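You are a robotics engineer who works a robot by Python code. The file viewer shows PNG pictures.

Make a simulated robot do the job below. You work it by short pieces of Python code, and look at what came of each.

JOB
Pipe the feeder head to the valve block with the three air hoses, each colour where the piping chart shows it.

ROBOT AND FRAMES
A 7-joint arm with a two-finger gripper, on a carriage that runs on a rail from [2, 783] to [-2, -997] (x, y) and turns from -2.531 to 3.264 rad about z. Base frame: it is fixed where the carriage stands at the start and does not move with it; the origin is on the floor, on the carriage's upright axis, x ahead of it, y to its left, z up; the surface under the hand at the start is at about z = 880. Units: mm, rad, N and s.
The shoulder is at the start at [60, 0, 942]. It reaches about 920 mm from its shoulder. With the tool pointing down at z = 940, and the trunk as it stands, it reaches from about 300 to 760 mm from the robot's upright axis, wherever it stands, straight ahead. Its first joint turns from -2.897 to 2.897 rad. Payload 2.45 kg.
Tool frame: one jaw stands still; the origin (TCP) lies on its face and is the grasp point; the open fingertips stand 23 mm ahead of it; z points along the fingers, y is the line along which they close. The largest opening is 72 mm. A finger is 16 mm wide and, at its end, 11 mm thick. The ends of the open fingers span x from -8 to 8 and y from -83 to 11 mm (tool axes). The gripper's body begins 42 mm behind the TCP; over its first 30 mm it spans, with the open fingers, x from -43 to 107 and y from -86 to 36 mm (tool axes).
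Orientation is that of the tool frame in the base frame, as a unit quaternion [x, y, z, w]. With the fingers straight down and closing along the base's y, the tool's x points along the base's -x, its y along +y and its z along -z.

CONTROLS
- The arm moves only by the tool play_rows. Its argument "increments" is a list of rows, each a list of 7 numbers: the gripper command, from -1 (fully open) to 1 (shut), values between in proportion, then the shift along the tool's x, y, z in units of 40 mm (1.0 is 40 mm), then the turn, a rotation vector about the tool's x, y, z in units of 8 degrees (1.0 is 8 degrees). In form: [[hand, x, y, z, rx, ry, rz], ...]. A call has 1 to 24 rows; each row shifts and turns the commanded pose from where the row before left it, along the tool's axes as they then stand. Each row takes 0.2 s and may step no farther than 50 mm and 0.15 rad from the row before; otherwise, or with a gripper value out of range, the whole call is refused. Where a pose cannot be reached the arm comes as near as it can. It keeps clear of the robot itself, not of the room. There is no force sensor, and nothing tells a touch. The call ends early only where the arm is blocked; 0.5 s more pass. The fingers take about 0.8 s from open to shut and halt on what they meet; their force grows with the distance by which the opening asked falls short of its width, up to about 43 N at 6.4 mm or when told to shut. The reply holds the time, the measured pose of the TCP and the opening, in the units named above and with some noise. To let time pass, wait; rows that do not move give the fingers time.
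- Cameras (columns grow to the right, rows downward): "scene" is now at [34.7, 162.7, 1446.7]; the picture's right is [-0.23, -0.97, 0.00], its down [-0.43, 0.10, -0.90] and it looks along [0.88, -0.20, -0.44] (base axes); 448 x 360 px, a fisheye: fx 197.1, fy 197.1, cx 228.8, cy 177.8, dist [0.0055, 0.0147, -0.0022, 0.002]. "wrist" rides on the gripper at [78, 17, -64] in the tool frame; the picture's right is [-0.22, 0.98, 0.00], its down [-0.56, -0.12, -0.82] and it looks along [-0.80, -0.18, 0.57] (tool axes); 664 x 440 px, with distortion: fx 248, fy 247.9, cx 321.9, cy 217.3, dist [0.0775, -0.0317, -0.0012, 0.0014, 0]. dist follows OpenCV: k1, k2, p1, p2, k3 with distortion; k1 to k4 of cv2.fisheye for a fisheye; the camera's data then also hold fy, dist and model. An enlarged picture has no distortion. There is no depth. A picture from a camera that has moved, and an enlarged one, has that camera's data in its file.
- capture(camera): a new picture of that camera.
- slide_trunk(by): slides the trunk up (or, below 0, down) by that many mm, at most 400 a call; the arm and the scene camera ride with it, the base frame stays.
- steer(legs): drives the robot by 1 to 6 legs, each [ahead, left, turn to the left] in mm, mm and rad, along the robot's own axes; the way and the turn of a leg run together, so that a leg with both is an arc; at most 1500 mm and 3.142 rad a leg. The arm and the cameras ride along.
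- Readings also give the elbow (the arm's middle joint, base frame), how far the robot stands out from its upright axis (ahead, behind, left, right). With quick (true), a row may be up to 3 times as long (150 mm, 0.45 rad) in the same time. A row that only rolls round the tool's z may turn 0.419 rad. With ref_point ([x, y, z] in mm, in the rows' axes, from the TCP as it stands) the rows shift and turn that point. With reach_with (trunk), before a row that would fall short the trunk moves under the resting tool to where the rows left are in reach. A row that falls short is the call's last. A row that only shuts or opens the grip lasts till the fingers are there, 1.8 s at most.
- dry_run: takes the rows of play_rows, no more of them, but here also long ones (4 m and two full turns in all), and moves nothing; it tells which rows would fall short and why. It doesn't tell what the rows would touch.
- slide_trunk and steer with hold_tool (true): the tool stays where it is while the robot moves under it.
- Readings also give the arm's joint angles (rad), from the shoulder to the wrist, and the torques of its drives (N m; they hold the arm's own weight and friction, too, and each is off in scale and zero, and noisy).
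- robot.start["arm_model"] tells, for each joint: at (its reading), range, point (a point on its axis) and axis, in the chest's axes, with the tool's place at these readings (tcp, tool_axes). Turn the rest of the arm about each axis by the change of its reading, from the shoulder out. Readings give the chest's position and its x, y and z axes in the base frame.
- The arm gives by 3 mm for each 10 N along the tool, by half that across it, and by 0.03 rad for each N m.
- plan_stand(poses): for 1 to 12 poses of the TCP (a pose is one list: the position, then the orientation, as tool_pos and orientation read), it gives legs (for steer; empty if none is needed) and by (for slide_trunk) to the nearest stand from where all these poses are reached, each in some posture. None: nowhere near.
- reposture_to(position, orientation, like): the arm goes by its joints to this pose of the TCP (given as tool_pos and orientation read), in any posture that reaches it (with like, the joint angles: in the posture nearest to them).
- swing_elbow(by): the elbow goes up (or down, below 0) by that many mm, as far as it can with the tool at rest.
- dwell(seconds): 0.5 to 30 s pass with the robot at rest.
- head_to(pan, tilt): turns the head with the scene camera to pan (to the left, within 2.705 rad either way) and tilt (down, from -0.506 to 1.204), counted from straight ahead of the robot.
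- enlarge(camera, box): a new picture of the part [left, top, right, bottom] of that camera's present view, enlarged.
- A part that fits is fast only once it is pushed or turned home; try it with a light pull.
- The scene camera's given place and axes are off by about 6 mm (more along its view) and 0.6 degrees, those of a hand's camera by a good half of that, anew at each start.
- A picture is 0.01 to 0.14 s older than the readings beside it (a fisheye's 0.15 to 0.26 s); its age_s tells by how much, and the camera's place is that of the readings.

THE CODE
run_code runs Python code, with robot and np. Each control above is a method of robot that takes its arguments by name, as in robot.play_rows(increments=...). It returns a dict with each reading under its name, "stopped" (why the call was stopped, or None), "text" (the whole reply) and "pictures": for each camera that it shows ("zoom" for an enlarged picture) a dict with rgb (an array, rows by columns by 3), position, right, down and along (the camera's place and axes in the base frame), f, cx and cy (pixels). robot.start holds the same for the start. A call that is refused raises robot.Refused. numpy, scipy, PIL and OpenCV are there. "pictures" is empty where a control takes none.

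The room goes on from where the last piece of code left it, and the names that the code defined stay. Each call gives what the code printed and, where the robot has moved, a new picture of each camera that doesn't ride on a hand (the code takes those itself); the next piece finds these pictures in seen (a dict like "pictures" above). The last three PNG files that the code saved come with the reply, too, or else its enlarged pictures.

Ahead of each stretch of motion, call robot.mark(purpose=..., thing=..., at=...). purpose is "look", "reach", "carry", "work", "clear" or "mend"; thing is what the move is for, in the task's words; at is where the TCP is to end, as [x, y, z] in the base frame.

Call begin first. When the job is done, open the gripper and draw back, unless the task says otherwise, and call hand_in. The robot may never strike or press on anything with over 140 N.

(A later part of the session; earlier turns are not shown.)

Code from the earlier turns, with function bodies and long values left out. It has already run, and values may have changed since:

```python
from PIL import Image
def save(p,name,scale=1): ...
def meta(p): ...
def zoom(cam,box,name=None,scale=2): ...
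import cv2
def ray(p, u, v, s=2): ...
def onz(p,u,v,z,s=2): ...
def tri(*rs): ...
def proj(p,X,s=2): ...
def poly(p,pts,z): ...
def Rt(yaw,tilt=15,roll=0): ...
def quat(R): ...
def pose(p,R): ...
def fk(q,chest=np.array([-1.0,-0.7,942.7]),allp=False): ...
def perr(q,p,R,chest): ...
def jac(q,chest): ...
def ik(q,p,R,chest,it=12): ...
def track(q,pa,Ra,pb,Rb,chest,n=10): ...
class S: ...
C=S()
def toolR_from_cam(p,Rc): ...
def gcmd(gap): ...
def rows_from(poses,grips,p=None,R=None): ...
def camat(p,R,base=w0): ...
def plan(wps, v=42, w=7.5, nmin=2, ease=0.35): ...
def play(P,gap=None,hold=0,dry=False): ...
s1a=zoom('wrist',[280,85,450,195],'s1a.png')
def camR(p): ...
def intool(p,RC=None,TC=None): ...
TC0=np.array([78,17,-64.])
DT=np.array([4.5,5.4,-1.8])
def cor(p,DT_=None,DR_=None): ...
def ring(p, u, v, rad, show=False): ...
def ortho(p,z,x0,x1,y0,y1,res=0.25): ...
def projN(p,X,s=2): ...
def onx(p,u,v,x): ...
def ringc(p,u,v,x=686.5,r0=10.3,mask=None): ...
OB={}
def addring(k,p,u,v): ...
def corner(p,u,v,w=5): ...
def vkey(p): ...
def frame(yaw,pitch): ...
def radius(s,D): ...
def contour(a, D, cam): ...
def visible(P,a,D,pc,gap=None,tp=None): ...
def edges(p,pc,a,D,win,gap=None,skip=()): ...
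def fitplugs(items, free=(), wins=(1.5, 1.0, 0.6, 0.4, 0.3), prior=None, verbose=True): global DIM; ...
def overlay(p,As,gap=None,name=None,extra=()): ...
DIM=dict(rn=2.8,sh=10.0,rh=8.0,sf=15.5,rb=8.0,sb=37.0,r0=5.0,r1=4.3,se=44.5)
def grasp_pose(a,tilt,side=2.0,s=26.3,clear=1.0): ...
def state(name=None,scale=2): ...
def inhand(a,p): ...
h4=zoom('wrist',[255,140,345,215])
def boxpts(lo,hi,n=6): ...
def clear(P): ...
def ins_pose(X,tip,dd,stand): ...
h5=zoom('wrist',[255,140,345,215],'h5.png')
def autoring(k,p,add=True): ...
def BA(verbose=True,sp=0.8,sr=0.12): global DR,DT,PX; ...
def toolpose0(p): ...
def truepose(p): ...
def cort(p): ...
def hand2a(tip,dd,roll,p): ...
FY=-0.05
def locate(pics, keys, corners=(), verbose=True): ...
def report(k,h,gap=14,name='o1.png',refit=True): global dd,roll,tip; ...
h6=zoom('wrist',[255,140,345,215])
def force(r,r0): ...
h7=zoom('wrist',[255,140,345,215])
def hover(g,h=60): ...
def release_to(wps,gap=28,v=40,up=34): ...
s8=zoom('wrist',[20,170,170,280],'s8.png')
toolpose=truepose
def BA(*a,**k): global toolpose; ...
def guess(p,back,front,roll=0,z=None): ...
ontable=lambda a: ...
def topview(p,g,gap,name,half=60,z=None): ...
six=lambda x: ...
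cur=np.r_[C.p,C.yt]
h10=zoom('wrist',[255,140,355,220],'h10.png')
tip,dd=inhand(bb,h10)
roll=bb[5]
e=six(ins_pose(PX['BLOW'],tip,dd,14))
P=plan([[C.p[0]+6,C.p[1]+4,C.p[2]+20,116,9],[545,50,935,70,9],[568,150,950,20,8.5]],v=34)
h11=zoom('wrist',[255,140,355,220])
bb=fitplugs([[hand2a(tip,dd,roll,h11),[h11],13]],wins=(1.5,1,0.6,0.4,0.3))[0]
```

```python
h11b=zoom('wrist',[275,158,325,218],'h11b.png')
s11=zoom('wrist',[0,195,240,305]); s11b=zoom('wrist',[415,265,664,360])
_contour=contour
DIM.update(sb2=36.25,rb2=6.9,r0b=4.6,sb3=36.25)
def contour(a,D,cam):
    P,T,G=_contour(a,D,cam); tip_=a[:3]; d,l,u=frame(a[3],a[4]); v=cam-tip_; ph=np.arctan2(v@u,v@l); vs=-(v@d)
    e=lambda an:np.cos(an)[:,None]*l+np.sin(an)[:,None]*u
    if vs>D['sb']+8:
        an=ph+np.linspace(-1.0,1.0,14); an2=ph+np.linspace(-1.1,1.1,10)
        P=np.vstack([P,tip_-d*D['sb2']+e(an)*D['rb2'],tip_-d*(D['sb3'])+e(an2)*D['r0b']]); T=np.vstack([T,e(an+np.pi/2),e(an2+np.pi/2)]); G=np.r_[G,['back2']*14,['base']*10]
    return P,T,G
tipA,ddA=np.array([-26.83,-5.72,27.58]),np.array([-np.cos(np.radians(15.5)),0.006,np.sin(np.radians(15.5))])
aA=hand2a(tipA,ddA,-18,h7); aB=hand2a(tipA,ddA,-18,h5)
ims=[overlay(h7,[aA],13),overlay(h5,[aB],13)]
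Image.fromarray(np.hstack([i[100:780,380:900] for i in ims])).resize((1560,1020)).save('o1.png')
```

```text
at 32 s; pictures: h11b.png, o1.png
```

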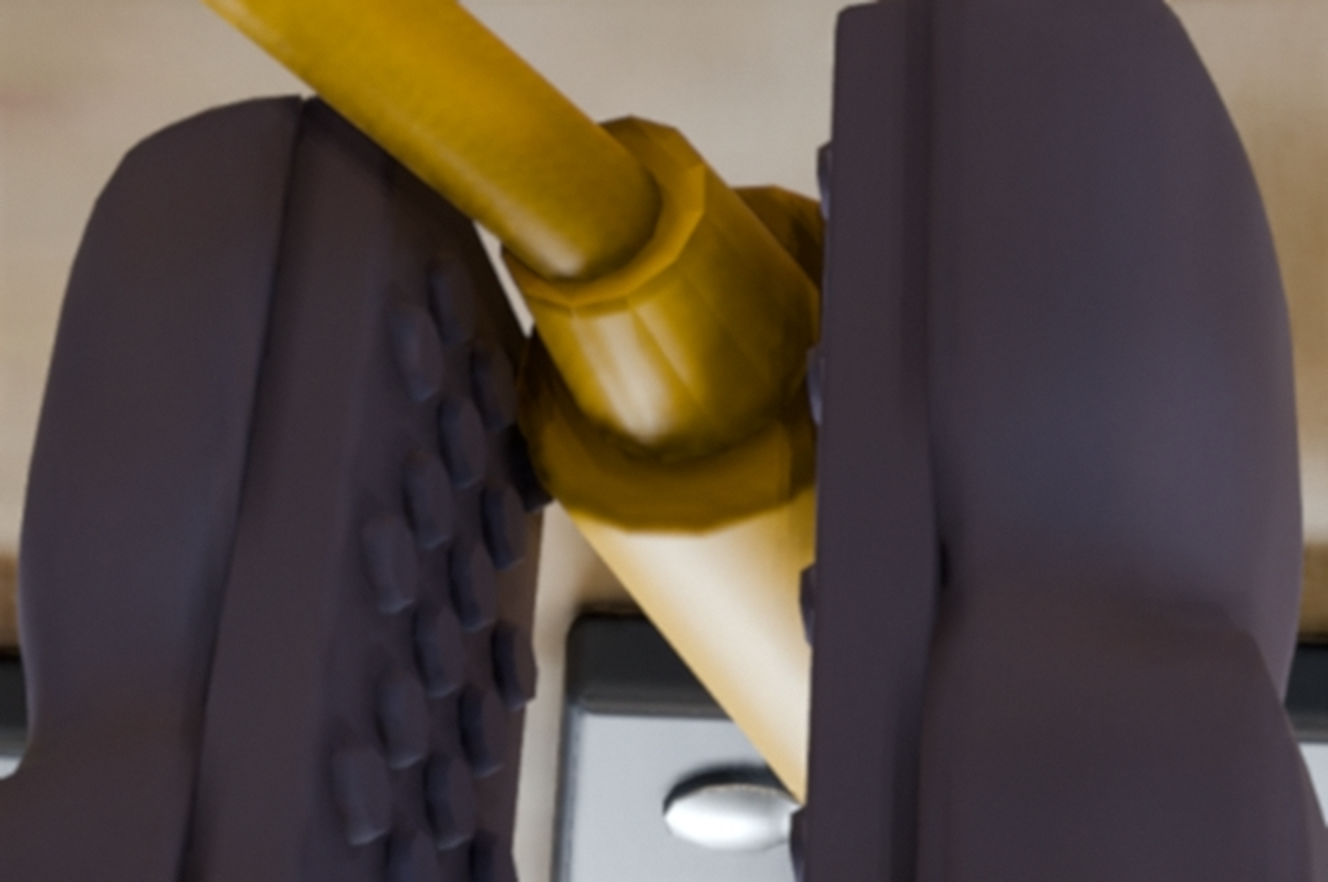

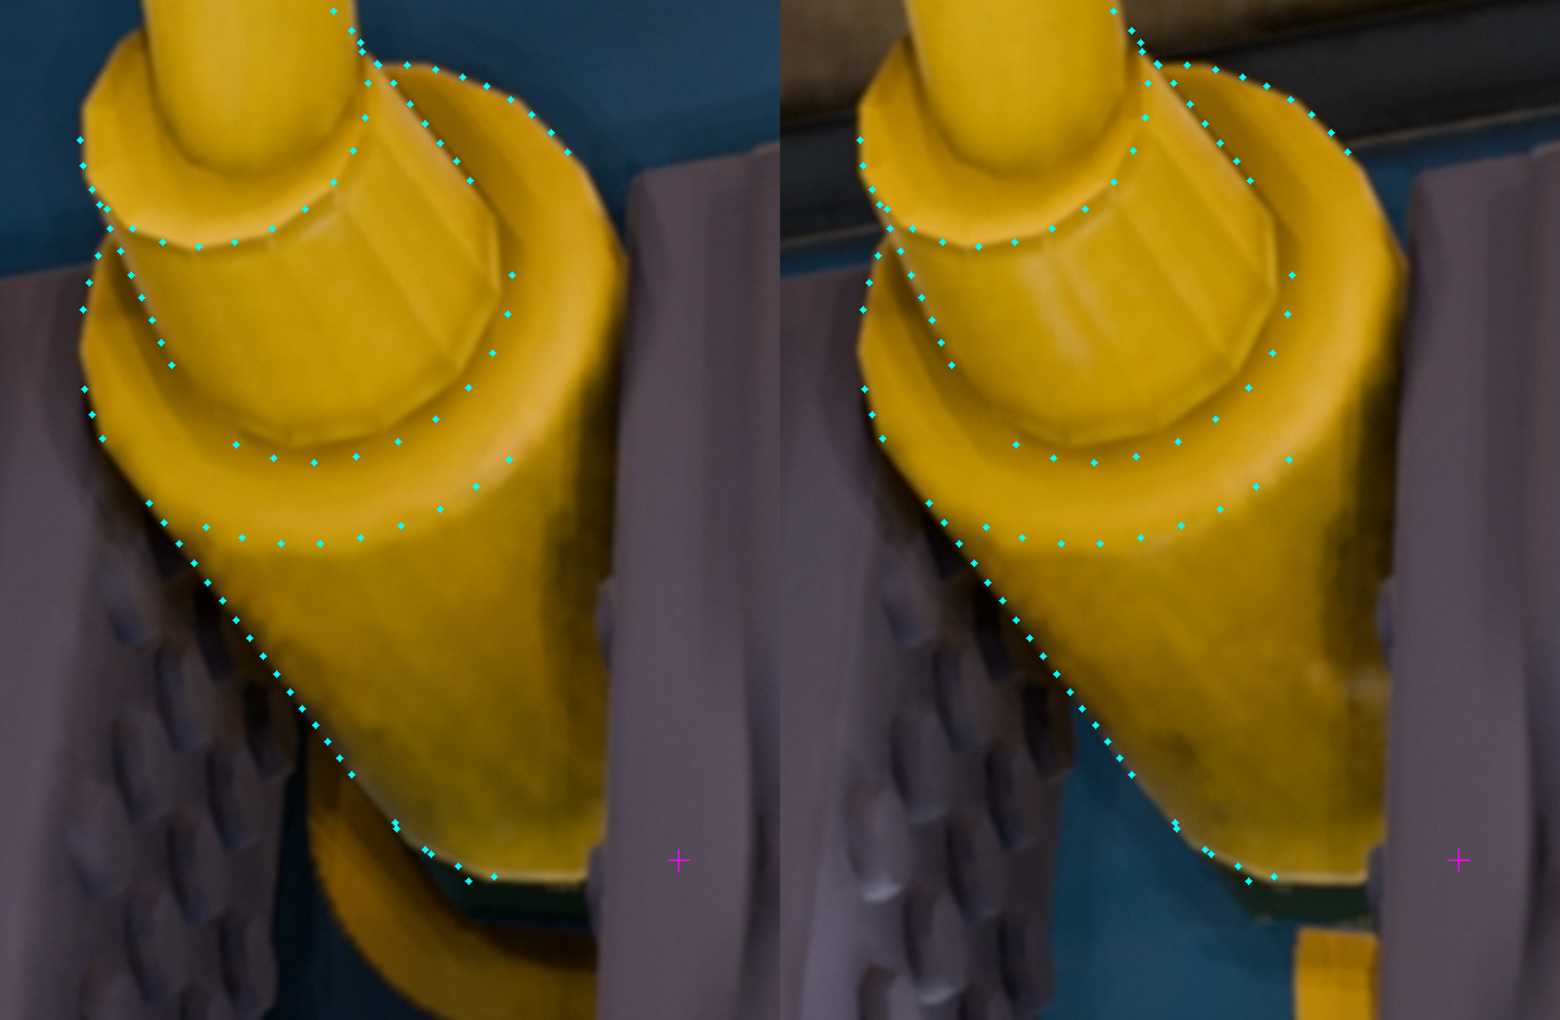

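```python
def nrm(p,uv): return ((np.asarray(uv,float)+.5)/2-.5-[p['cx'],p['cy']])/p['f']
FE=nrm(h11b,[(836,15),(805,880)])
def visible(P,a,D,pc,gap=None,tp=None):
    cam=pc['position']; d,l,u=frame(a[3],a[4]); w=cam-P; w/=np.linalg.norm(w,axis=1)[:,None]; t=np.arange(0.8,70,0.4)
    Q=P[:,None,:]+w[:,None,:]*t[None,:,None]; V=Q-a[:3]; s=-(V@d); r=np.hypot(V@l,V@u)
    rad=np.where(s>D['se'],np.where(s<D['se']+12,2.4,0),radius(s,D)); ok=~(r<rad-0.25).any(1)
    if gap is not None:
        c=(P-cam)@camR(pc); xy=c[:,:2]/c[:,2:]; xe=np.interp(xy[:,1],[-1,1],np.polyval(np.polyfit(FE[:,1],FE[:,0],1),[-1,1]))
        ok&=~((xy[:,0]>xe-0.006)&(xy[:,0]<xe+0.16)&(xy[:,1]>FE[0,1]-0.015))
        Qt=(Q-tp[0])@tp[1]; inx=(np.abs(Qt[...,0])<8)&(Qt[...,2]<24)
        ok&=~(inx&(Qt[...,1]<-gap-0.3)&(Qt[...,1]>-gap-16)).any(1)
    return ok
DIM0=dict(DIM)
DIM={k:v*0.989 for k,v in DIM0.items()}
camT=TC0+DT; tipA2=camT+(tipA-camT)*0.989
# seated plug: axis on the socket axis
def pr_seat(a): return np.r_[(a[1:3]+np.array([np.sin(np.radians(a[3])),np.sin(np.radians(a[4]))])*-4.5-PX['V1'][1:])/0.1,(a[3]-FY)/0.3,a[4]/0.4]
aA=hand2a(tipA2,ddA,-18,h7); print(aA,PX['V1'])
A=fitplugs([[aA,[h7,s8],None]],wins=(0.5,),prior=pr_seat)
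A=fitplugs([[aA,[h7],12.3]],free=('rb','sb','r0','r1','se','rb2','r0b'),wins=(0.6,0.5,0.4,0.3),prior=lambda a:np.r_[pr_seat(a),(a[0]-PX['V1'][0]-8.75)/0.2]); inhand(A[0],h7)
for h in (h4,h5,h6): inhand(fitplugs([[hand2a(tipA2,ddA,-18,h),[h],12.3]],wins=(0.5,0.4,0.3),verbose=False)[0],h)
print('held now')
res=[]
for h in (h10,h11,h11b):
    x=fitplugs([[hand2a(np.array([-40,-2.2,24]),dd,roll,h),[h],12.6]],wins=(1,0.6,0.4,0.3))[0]; res.append(inhand(x,h))
overlay(h11b,[x],12.6,'o1.png'); overlay(s8,[A[0]],None,'o2.png');
```

```text
[693.81  72.19 925.07  -0.05  -0.14 -18.  ] [685.39  72.17 924.95]
[694.06  72.04 924.91  -0.13  -0.06 -19.65] +- [0.04 0.06 0.06 0.1  0.12 0.9 ] [116, 127]
median res 0.68
{'rn': 2.37, 'sh': 9.0, 'rh': 6.92, 'sf': 14.69, 'rb': 6.95, 'sb': 35.86, 'r0': 4.46, 'r1': 3.59, 'se': 44.47, 'sb2': 35.85, 'rb2': 7.21, 'r0b': 4.05, 'sb3': 35.85}
[694.22  72.23 924.98   0.2    0.12 -28.3 ] +- [0.19 0.08 0.09 0.18 0.3  1.91] [100]
median res 0.3
in tool: tip [-26.    -5.36  26.75] grip point [-0.92 -5.63 19.92] pitch rel 15.24 yaw rel 0.6
in tool: tip [-25.86  -5.36  26.41] grip point [-0.76 -5.58 19.64] pitch rel 15.08 yaw rel 0.5
in tool: tip [-26.02  -5.14  26.52] grip point [-0.9  -5.6  19.84] pitch rel 14.9 yaw rel 1.02
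in tool: tip [-26.1   -5.25  26.61] grip point [-0.97 -5.66 19.93] pitch rel 14.88 yaw rel 0.9
held now
[481.01 -21.14 886.68 124.22   0.43  10.  ] +- [ 0.13  0.4   0.35  0.23  0.31 20.  ] [75]
median res 0.29
in tool: tip [-39.68  -2.62  24.45] grip point [-14.08  -5.07  20.62] pitch rel 8.5 yaw rel 5.4
[611.06 162.08 932.24  25.61   0.61  10.  ] +- [ 0.37  0.14  0.33  0.22  0.28 20.  ] [78]
median res 0.37
in tool: tip [-40.59  -2.74  25.09] grip point [-14.99  -5.36  21.43] pitch rel 8.14 yaw rel 5.79
[610.97 162.04 932.27  25.58   0.55  10.  ] +- [ 0.39  0.15  0.36  0.23  0.28 20.  ] [77]
median res 0.33
in tool: tip [-40.5   -2.74  25.04] grip point [-14.9   -5.35  21.36] pitch rel 8.2 yaw rel 5.76
at 32 s; pictures: o1.png, o2.png
```

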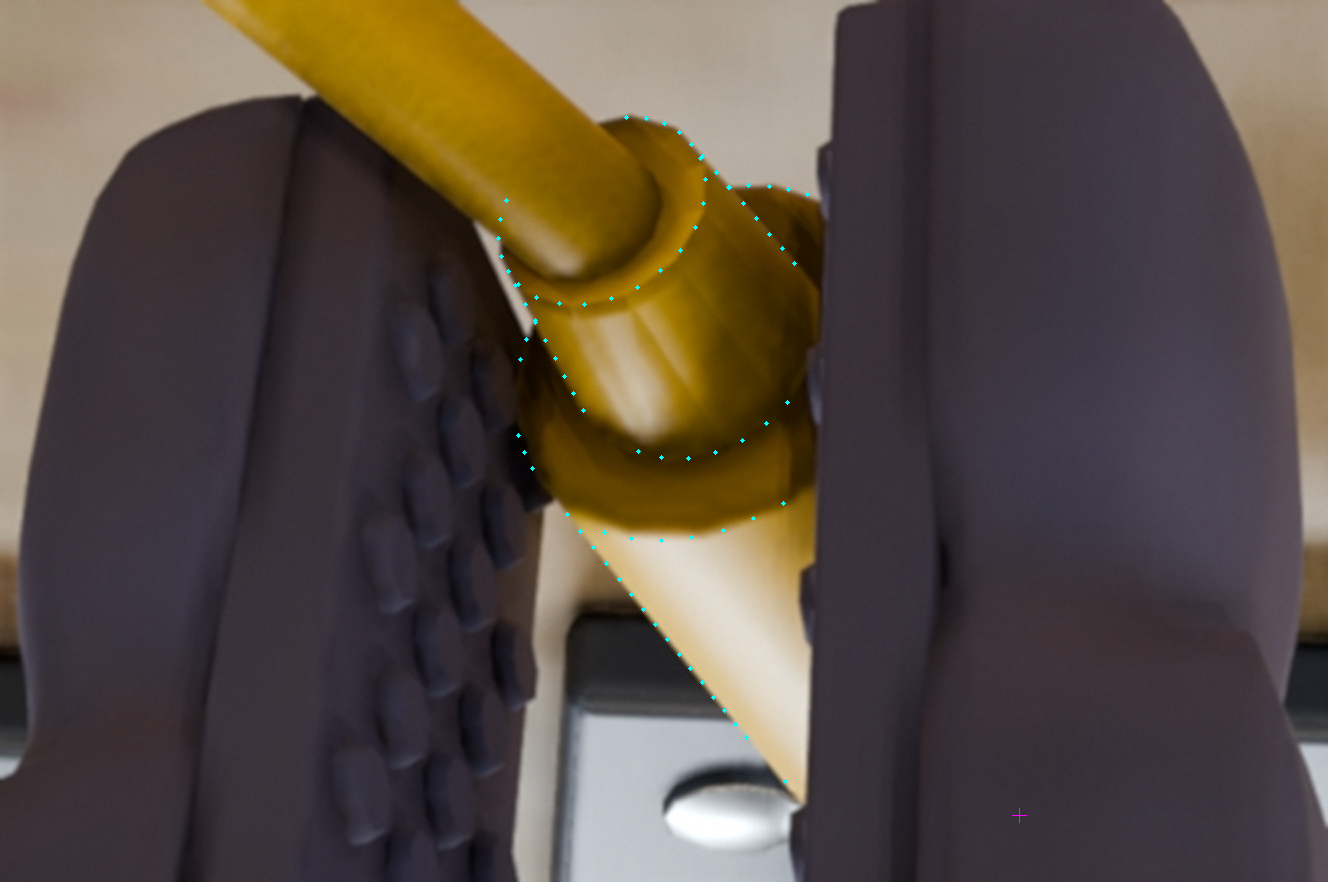

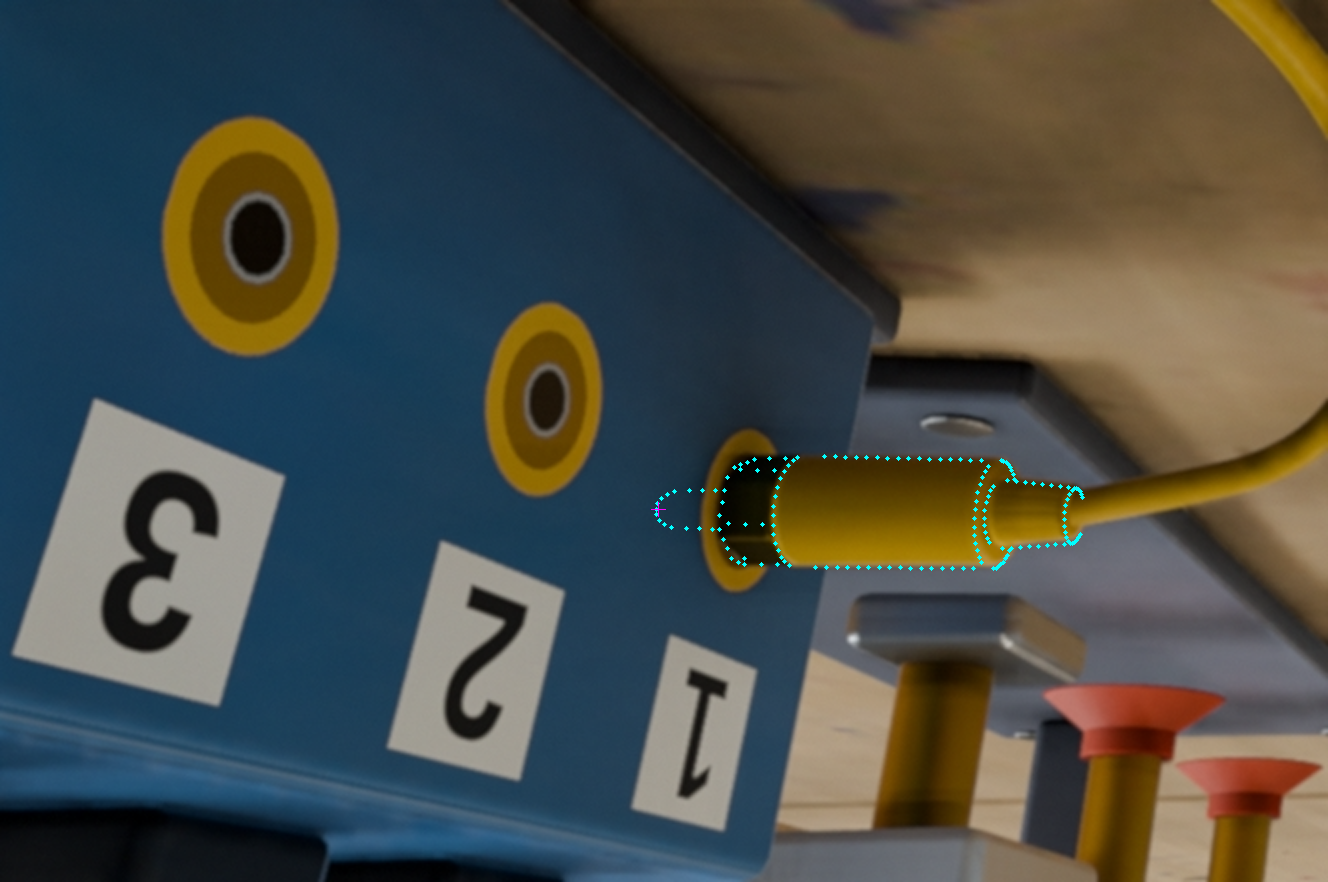

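```python
tip=np.array([-39.9,-2.6,24.6]); dd=np.array([-np.cos(np.radians(8.35)),0,np.sin(np.radians(8.35))])*np.cos(np.radians(5.5)); dd[1]=np.sin(np.radians(5.5))
save(s11,'s11.png',2); save(s11b,'s11b.png',2)
```

```text
at 32 s; pictures: s11.png, s11b.png
```

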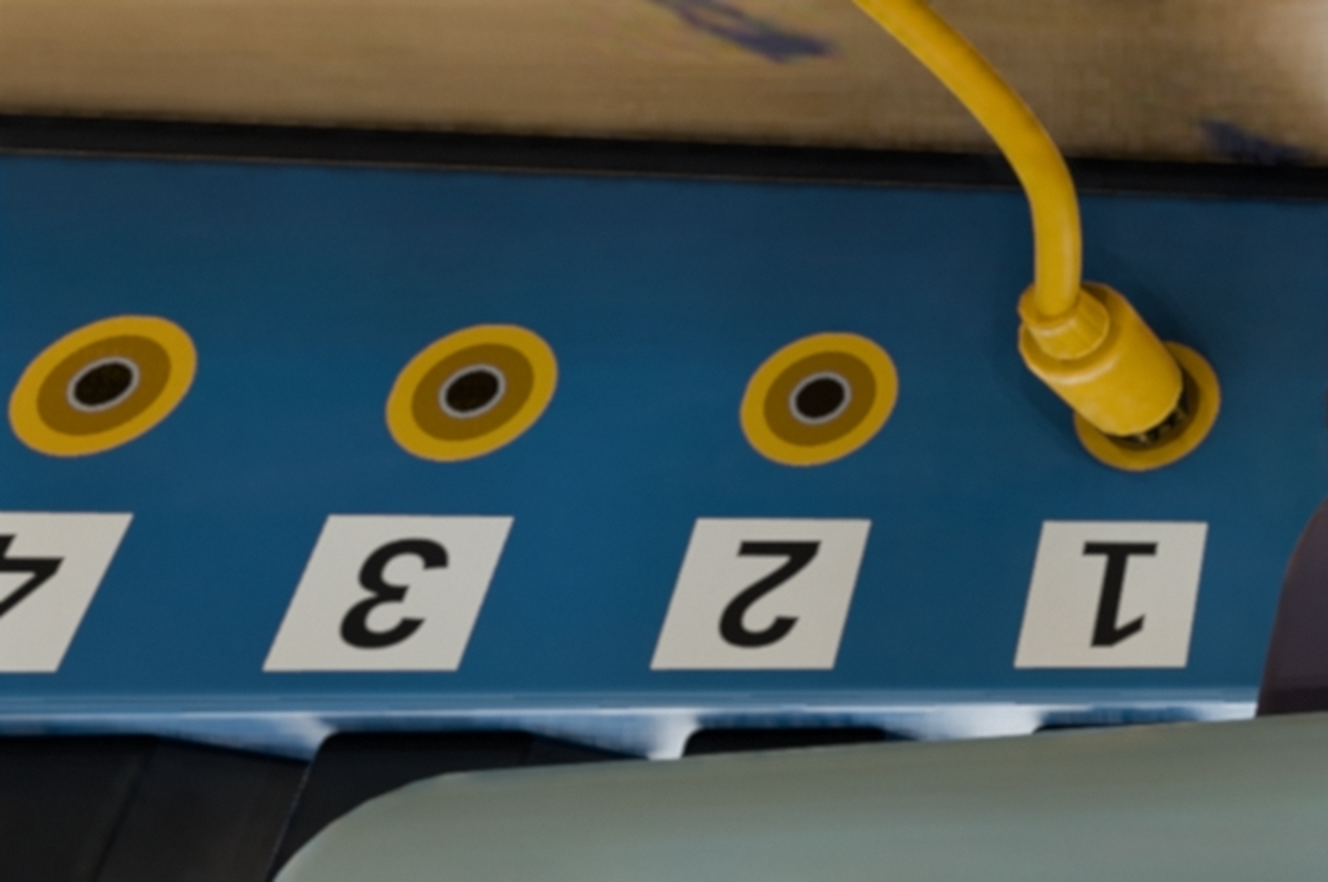

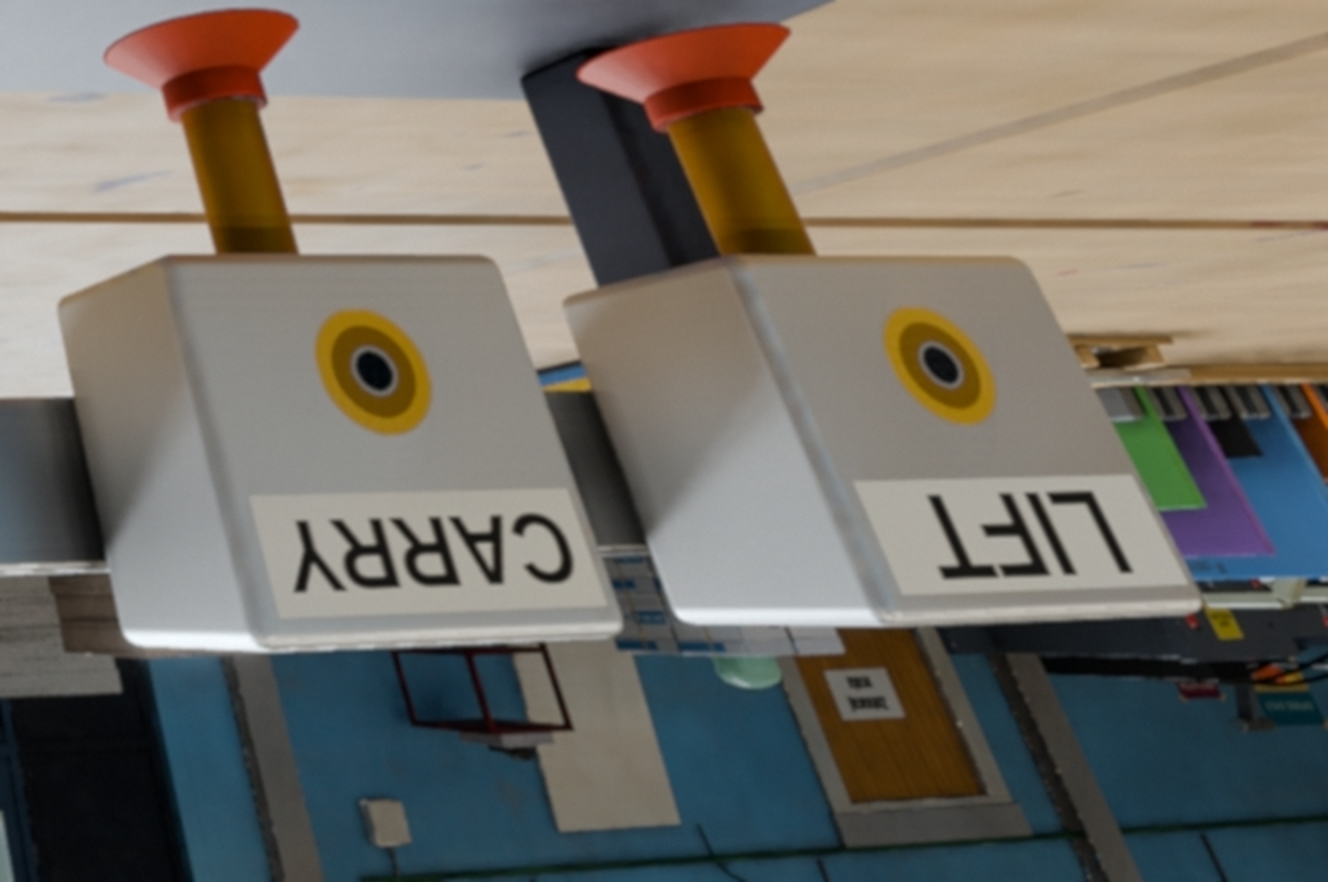

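```python
PX['LIFT']=np.array([685.8,421.7,971.8])
def addobs(obs):
    for k,p,q,sg in obs: OB.setdefault(k,[]).append((p,q[0],q[1]))
addobs(locate([s11,s11b],['V2','V3','V4','CARRY'],['L3a','L3b','L3c','L3d','L2a','L2b','L1a','L4b'],verbose=False))
autoring('LIFT',s11b)
addobs(locate([s8],['V2','V3'],['L3a','L3b','L3c','L2a','L2b','L1a'],verbose=False))
OB['L1b']=[corner(s11,1208,522),corner(s8,757,668),corner(s1a,1156,397)]; OB['L1c']=[corner(s11,1186,666),corner(s8,724,830),corner(s1a,1179,482)]; OB['L1d']=[corner(s11,1014,667),corner(s8,632,808),corner(s1a,1054,501)]
OB['L2c']=[corner(s11,833,668),corner(s8,520,780),corner(s1a,930,520)]; OB['L2d']=[corner(s11,650,668),corner(s8,388,747),corner(s1a,812,540)]
BA()
e=six(ins_pose(PX['BLOW'],tip,dd,8)); print(e)
P=plan([[606,200,985,0,8.4],e],v=26); print(clear(P),play(P,dry=True))
r=play(P); rfree=r
w12=state('w12.png'); h12=zoom('wrist',[255,140,355,220])
```

```text
located with ['V2', 'V3', 'CARRY', 'L3a', 'L3b', 'L3c', 'L3d', 'L2a', 'L2b', 'L1a', 'L4b'] corr [ 0.38 -1.87 -1.15] +- [0.05 0.15 0.18] max res 0.8
LIFT offset on face [-0.41 -0.18] r 9.78 0.023 90
located with ['V2', 'V3', 'L3a', 'L3b', 'L3c', 'L2a', 'L2b', 'L1a'] corr [0.04 0.33 0.45] +- [0.34 0.32 0.29] max res 0.6
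DT [ 4.74  5.65 -1.8 ] +- [0.46 0.51 0.68] DR deg [ 0.15  0.   -0.28] +- [0.07 0.07 0.16] rms 0.22
[ 323.1   24.2 1315.5] [-0.06  0.05 -0.04] [-0.02  0.02  0.  ]
[ 374.3  -23.3 1208.2] [-0.42  0.07  0.4 ] [ 0.02 -0.04  0.02]
[ 481.3  136.4 1002.2] [ 0.14 -1.3  -0.98] [0.03 0.02 0.02]
[550.5  94.1 986.5] [ 0.43  1.41 -0.08] [-0.03  0.03 -0.09]
[ 560.1 -218.8 1001. ] [-0.    0.21  0.52] [ 0.03 -0.   -0.04]
[ 580.4 -183.   950.5] [ 0.28 -0.06  0.32] [-0.03 -0.01 -0.01]
[ 590.7 -197.2 1009.4] [-0.37 -0.32 -0.25] [0.02 0.02 0.09]
V1 [685.46  72.6  924.97] 0.3
V2 [685.47  27.62 924.97] 0.3
V5 [ 685.52 -107.31  924.96] 0.2
LIFT [685.43 421.96 971.87] 0.0
CARRY [685.4  312.16 971.92] 0.1
BLOW [685.32 202.32 972.02] 0.1
V3 [685.48 -17.36 924.97] 0.3
V4 [685.5  -62.33 924.96] 0.2
L3a [685.4  -28.32 942.98] 0.8
L3b [685.39  -6.16 942.98] 0.3
L3c [685.39  -6.14 963.15] 0.5
L3d [685.42 -28.29 963.11] 0.5
L4b [685.42 -51.14 942.97] 0.4
L4a [685.42 -73.28 942.97] 0.6
L2a [685.38  16.65 942.98] 0.4
L2b [685.34  38.85 943.03] 0.6
L1a [685.36  61.6  942.96] 0.5
Tspot [515.46 -36.91 879.9 ] 0.4
TblueB [661.97  27.81 879.82] 0.7
Tspot2 [567.97  83.2  880.88] 0.3
L5a [ 685.51 -118.33  942.92] 0.4
L5b [685.39 -96.   942.98] 0.3
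L5d [ 685.63 -118.44  963.08] 0.3
LBa [685.29 174.46 990.53] 0.4
L1b [685.31  83.78 943.  ] 0.7
L1c [685.3   83.81 963.19] 0.2
L1d [685.37  61.65 963.14] 0.5
L2c [685.33  38.86 963.18] 0.3
L2d [685.38  16.68 963.13] 0.4
[634.73 209.08 990.56  -5.55   8.35   0.  ]
{'valve': 65, 'coils': 67, 'head': 28, 'chart': 262, 'table': 98} ('every row is in reach', 7)
7 rows t 33.9 pos [635.9, 209.0, 992.2] err [ 1.17 -0.08  1.64] roterr(deg) [-0.16 -0.03 -0.09] gap 12.6 q [-0.606, 0.665, -0.422, 1.285, -0.143, 1.306, -0.07] chest [-0.0, -0.3, 941.7]
cam-derived pos [634.7  209.8  990.22] minus cmd [-0.03  0.72 -0.34] rot [-0.12  0.03 -0.21]
at 34 s; pictures: scene, w12.png
```

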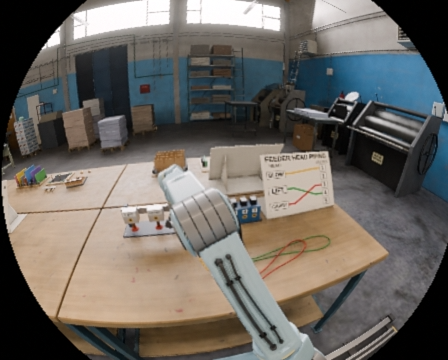

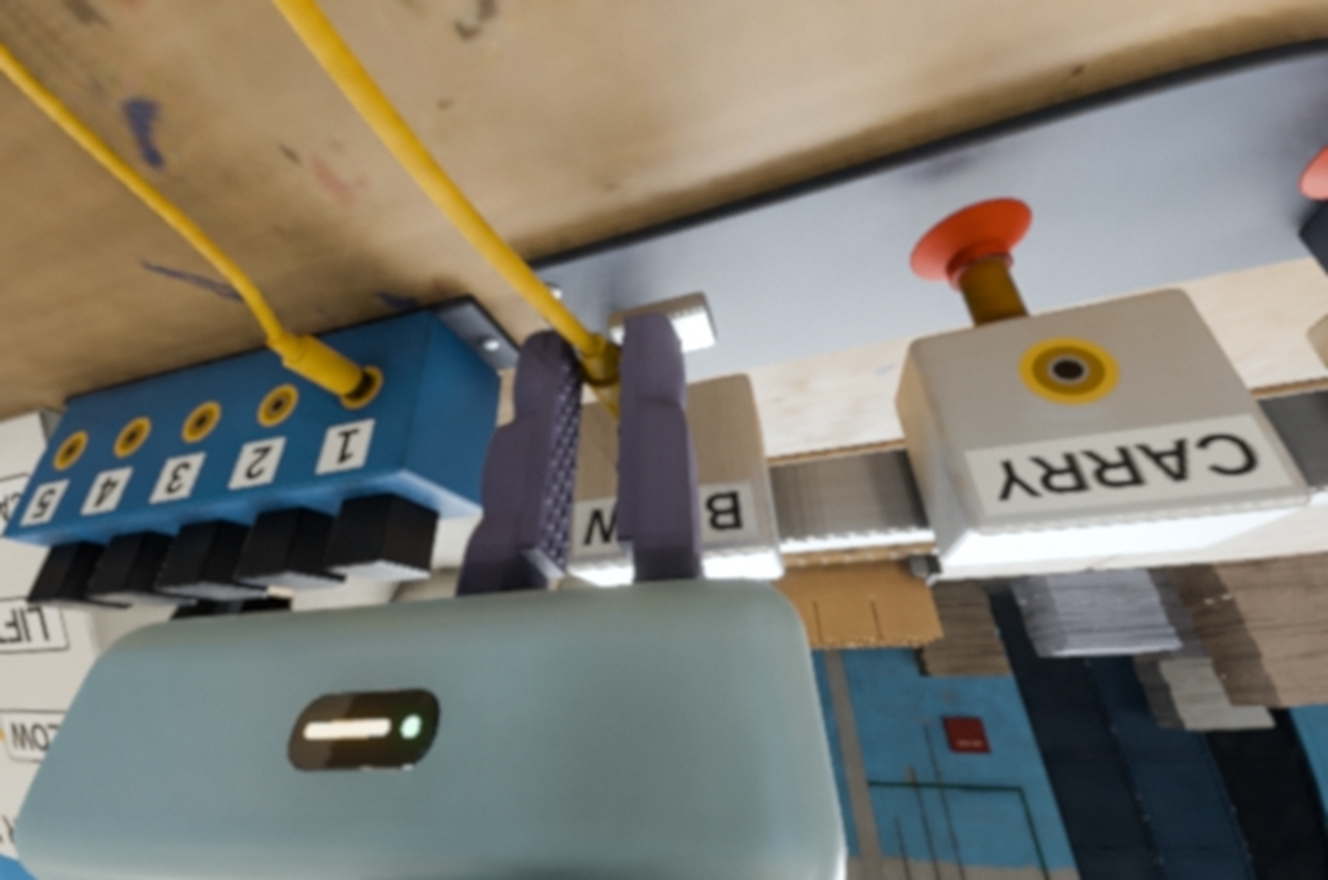

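```python
FY=0.0; NF=frame(FY,0)[0]
LV=[k for k in PX if k[0]=='L' and k[1].isdigit()]
def fitheld(h,gap,yawprior=None,wins=(1.0,0.6,0.4,0.3)):
    t0,R0=toolpose(h)
    def pr(a):
        d=R0.T@frame(a[3],a[4])[0]; c=R0.T@(a[:3]-t0); s=np.clip(c[0]/d[0],16,34); y=(c-d*s)[1]
        return np.r_[(y-(-5.65-(gap-12.3)/2))/0.12, [] if yawprior is None else (np.degrees(d[1])-yawprior)/0.3]
    return fitplugs([[hand2a(tip,dd,roll,h),[h],gap]],wins=wins,prior=pr,verbose=False)[0]
def report(k,h,gap,yawprior=0.6,name='o1.png',refit=True):
    global tip,dd,roll
    bb=hand2a(tip,dd,roll,h)
    if refit: bb=fitheld(h,gap,yawprior); tip,dd=inhand(bb,h); roll=bb[5]
    t,R=truepose(h); off=PX[k]-(t+R@tip); print('true tool - cmd',t-C.p,'|',k,'- tip',off,'| dir deg',(R@dd*57.3)[1:])
    im=overlay(h,[bb],gap); an=np.linspace(0,6.283,60)
    for u,v in projN(cort(h),PX[k]+10.03*np.stack([0*an,np.cos(an),np.sin(an)],1)): cv2.circle(im,(int(u),int(v)),2,(255,0,0),-1)
    Image.fromarray(im).save(name); return off
sa=zoom('wrist',[10,170,210,275]); sb=zoom('wrist',[470,140,664,275])
o=locate([sa,sb],['V2','V3','V4','V5','CARRY'],LV); off=report('BLOW',h12,12.6,None)
```

```text
V2 r 10.12 0.038 90
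  V3 r 10.15 0.03 90
  V4 r 10.16 0.043 90
  V5 r 10.17 0.05 87
  CARRY r 9.92 0.005 90
located with ['V2', 'V3', 'V4', 'V5', 'CARRY', 'L3a', 'L3b', 'L3c', 'L3d', 'L4b', 'L4a', 'L2a', 'L2b', 'L1a', 'L5a', 'L5b', 'L1b', 'L1c', 'L1d', 'L2c', 'L2d'] corr [ 0.25 -0.54  0.13] +- [0.06 0.06 0.07] max res 0.7
in tool: tip [-40.47  -2.9   25.27] grip point [-14.89  -5.56  21.47] pitch rel 8.45 yaw rel 5.86
true tool - cmd [ 0.22  0.17 -0.21] | BLOW - tip [7.15 0.32 0.75] | dir deg [ 0.21 -0.07]
at 34 s; pictures: o1.png
```

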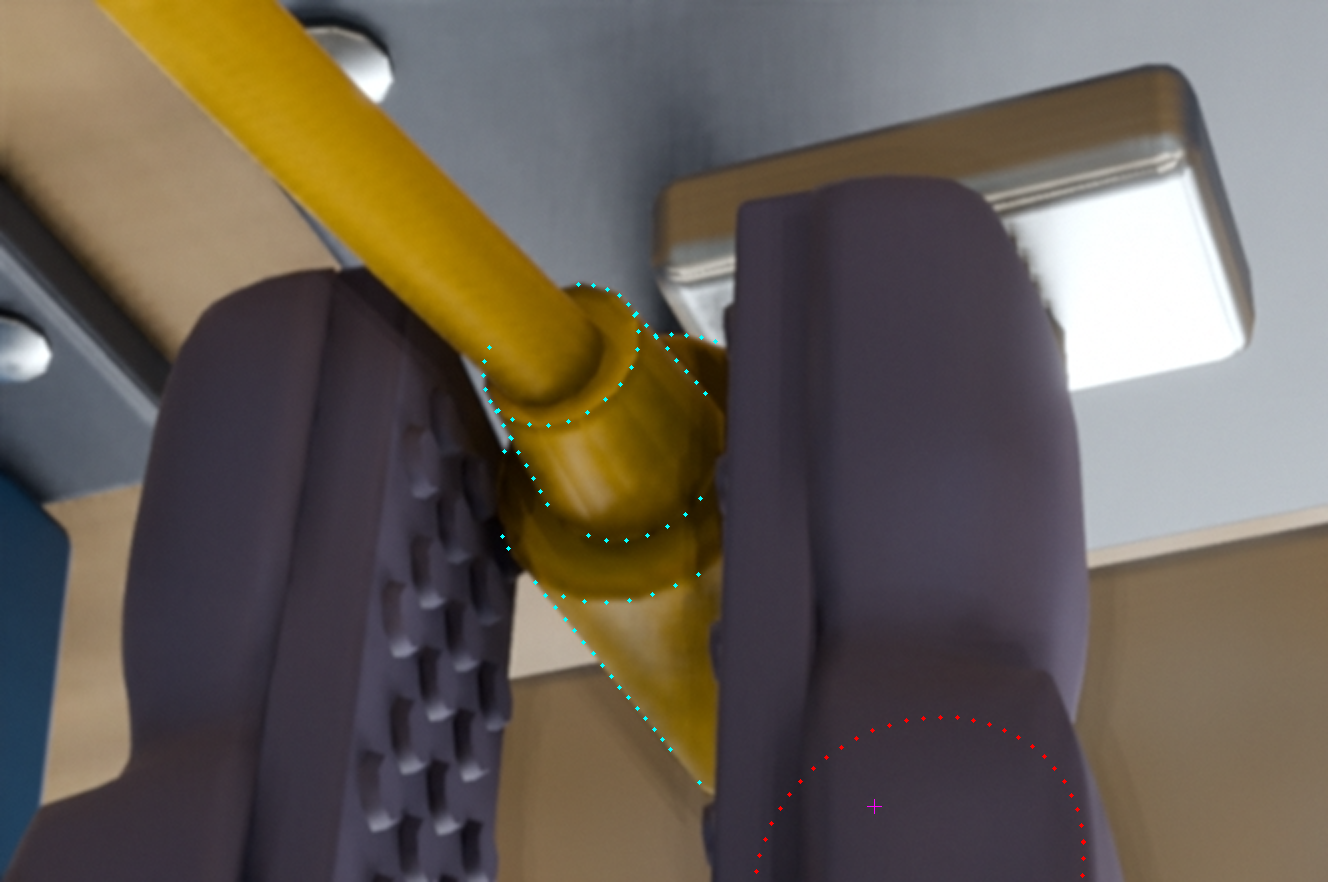

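```python
robot.mark(purpose='work',thing='push yellow plug into BLOW',at=[651.5,209.2,991.0])
cur=np.r_[C.p,C.yt]
r=play(np.array([cur+[dx,0.15,0.5,0,0,0] for dx in (2.5,6,9,11.5,13)])); print('force',force(r,rfree))
def look_head(k,gap,yp,boxes=([10,170,210,275],[470,140,664,275]),keys=('V2','V3','V4','V5','CARRY'),corners=None):
    global hh,pics
    hh=zoom('wrist',[255,140,355,220]); pics=[zoom('wrist',list(b_)) for b_ in boxes]
    locate(pics,list(keys),LV if corners is None else corners,verbose=False); return report(k,hh,gap,yp)
off=look_head('BLOW',12.6,None)
```

```text
5 rows t 35.4 pos [646.0, 208.1, 992.1] err [-1.73 -1.13  1.04] roterr(deg) [-0.15  0.2  -0.1 ] gap 12.6 q [-0.585, 0.693, -0.415, 1.229, -0.148, 1.34, -0.091] chest [-0.3, -0.2, 941.7]
force [ 7.64 -0.34 -0.57]
located with ['V2', 'V3', 'V4', 'V5', 'CARRY', 'L3a', 'L3b', 'L3c', 'L3d', 'L4b', 'L4a', 'L2a', 'L2b', 'L1a', 'L5b', 'L1b', 'L1c', 'L1d', 'L2c', 'L2d'] corr [-0.61 -0.77  0.31] +- [0.06 0.05 0.06] max res 0.8
in tool: tip [-39.49  -2.32  25.11] grip point [-14.03  -5.09  20.67] pitch rel 9.89 yaw rel 6.12
true tool - cmd [-2.01 -0.34  0.01] | BLOW - tip [-2.65 -0.13  0.14] | dir deg [ 0.61 -1.67]
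at 35 s; pictures: scene, o1.png
```

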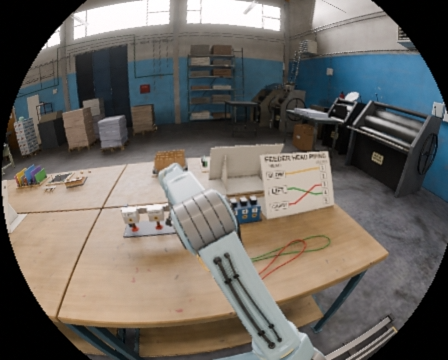

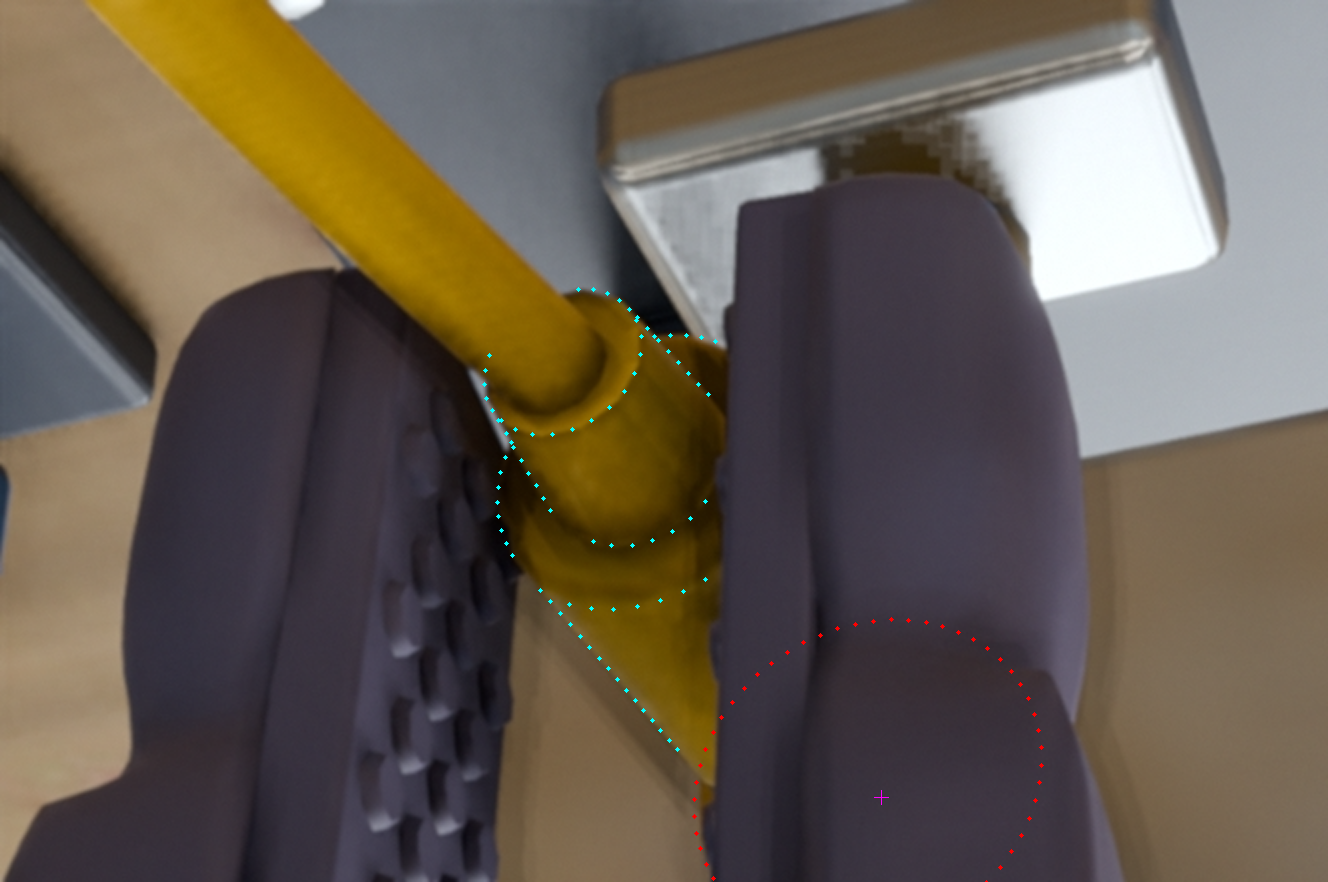

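```python
cur=np.r_[C.p,C.yt]
r=play(np.array([cur+[dx,0.3,-0.7,0,0,0] for dx in (2,5,8,10.5,12)]),hold=1); print('force',force(r,rfree))
off=look_head('BLOW',12.6,None,boxes=([0,165,200,275],[480,130,664,275]))
```

```text
6 rows t 36.6 pos [653.3, 209.3, 992.8] err [-6.43 -0.23  2.44] roterr(deg) [ 0.01  1.12 -0.2 ] gap 12.6 q [-0.565, 0.723, -0.408, 1.171, -0.159, 1.395, -0.108] chest [-1.1, 0.0, 941.3]
force [24.05  0.47  1.7 ]
located with ['V2', 'V3', 'V4', 'V5', 'CARRY', 'L3a', 'L3b', 'L3c', 'L3d', 'L4b', 'L4a', 'L2a', 'L2b', 'L1a', 'L5b', 'L1b', 'L1c', 'L1d', 'L2c', 'L2d'] corr [-0.72 -1.04  0.11] +- [0.05 0.05 0.05] max res 0.8
in tool: tip [-39.6   -2.85  24.85] grip point [-14.04  -5.25  20.7 ] pitch rel 9.22 yaw rel 5.29
true tool - cmd [-6.97 -0.08  0.82] | BLOW - tip [-9.38 -0.01  0.43] | dir deg [-0.47 -1.88]
at 37 s; pictures: scene, o1.png
```

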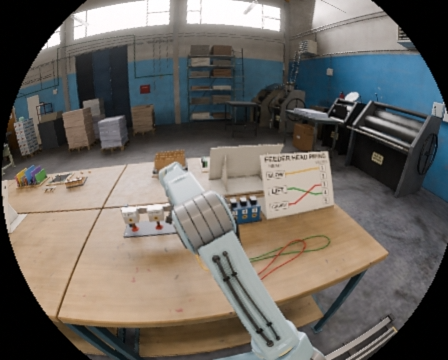

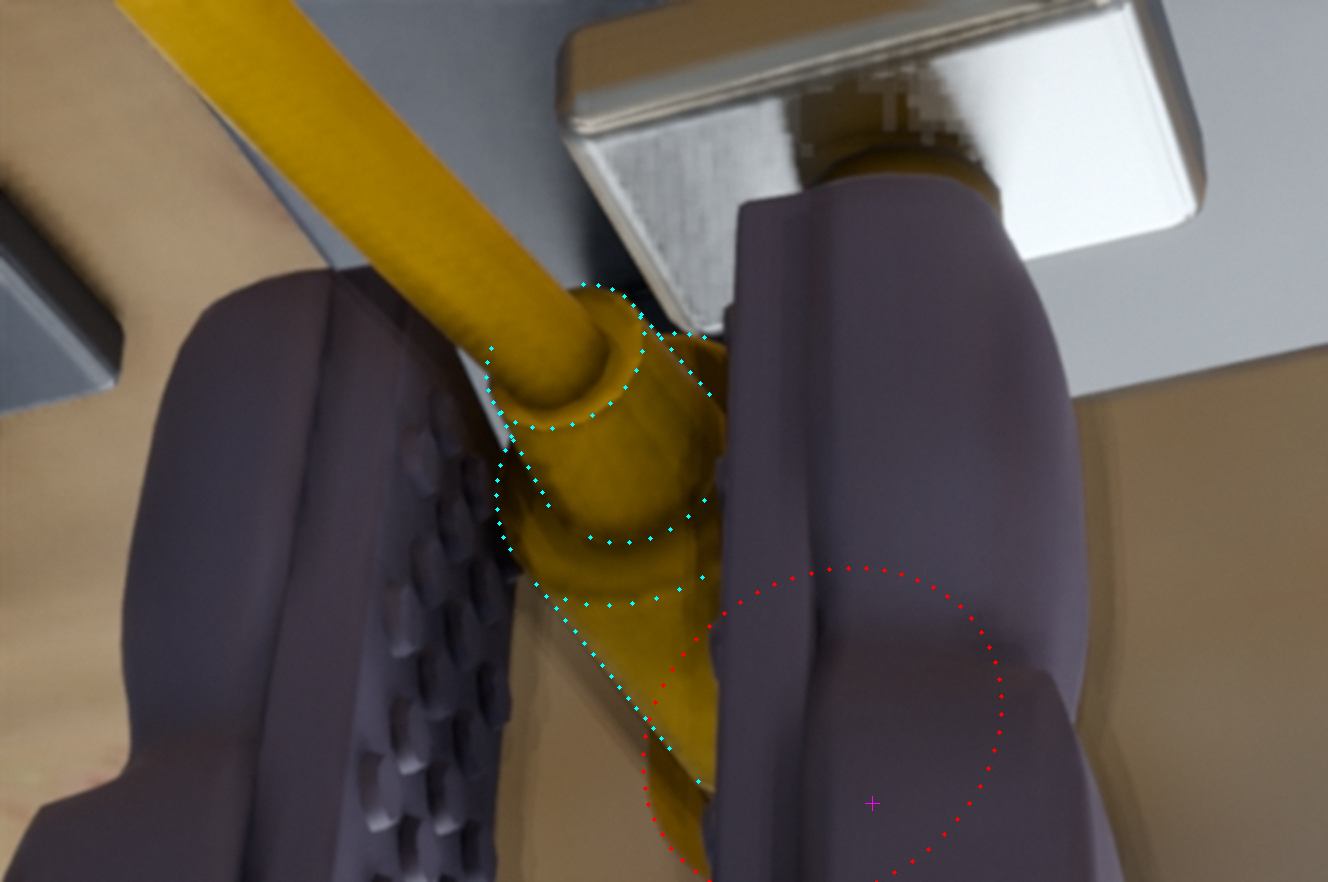

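```python
cur=np.r_[C.p,C.yt]
r=play(np.array([cur+[dx,0,0,0,0,0] for dx in (-3.5,-7.5,-9.6)])); print('force',force(r,rfree))
off=look_head('BLOW',12.6,None,boxes=([0,165,200,275],[480,130,664,275]))
sc=zoom('scene',[195,205,320,305],'sc.png')
```

```text
3 rows t 37.4 pos [651.6, 208.1, 991.7] err [ 1.47 -1.43  1.34] roterr(deg) [ 0.   -0.26  0.61] gap 12.6 q [-0.576, 0.7, -0.408, 1.215, -0.147, 1.335, -0.098] chest [1.3, -1.0, 941.0]
force [-9.87 -5.33  0.24]
located with ['V2', 'V3', 'V4', 'CARRY', 'L3a', 'L3b', 'L3c', 'L3d', 'L4b', 'L4a', 'L2a', 'L2b', 'L1a', 'L5b', 'L1b', 'L1c', 'L1d', 'L2c', 'L2d'] corr [-1.17 -0.33  0.28] +- [0.06 0.06 0.05] max res 0.8
in tool: tip [-39.58  -2.78  24.77] grip point [-14.02  -5.18  20.66] pitch rel 9.15 yaw rel 5.31
true tool - cmd [ 2.07 -0.64 -0.11] | BLOW - tip [-9.35 -0.11  0.26] | dir deg [ 0.33 -0.43]
at 37 s; pictures: scene, o1.png, sc.png
```

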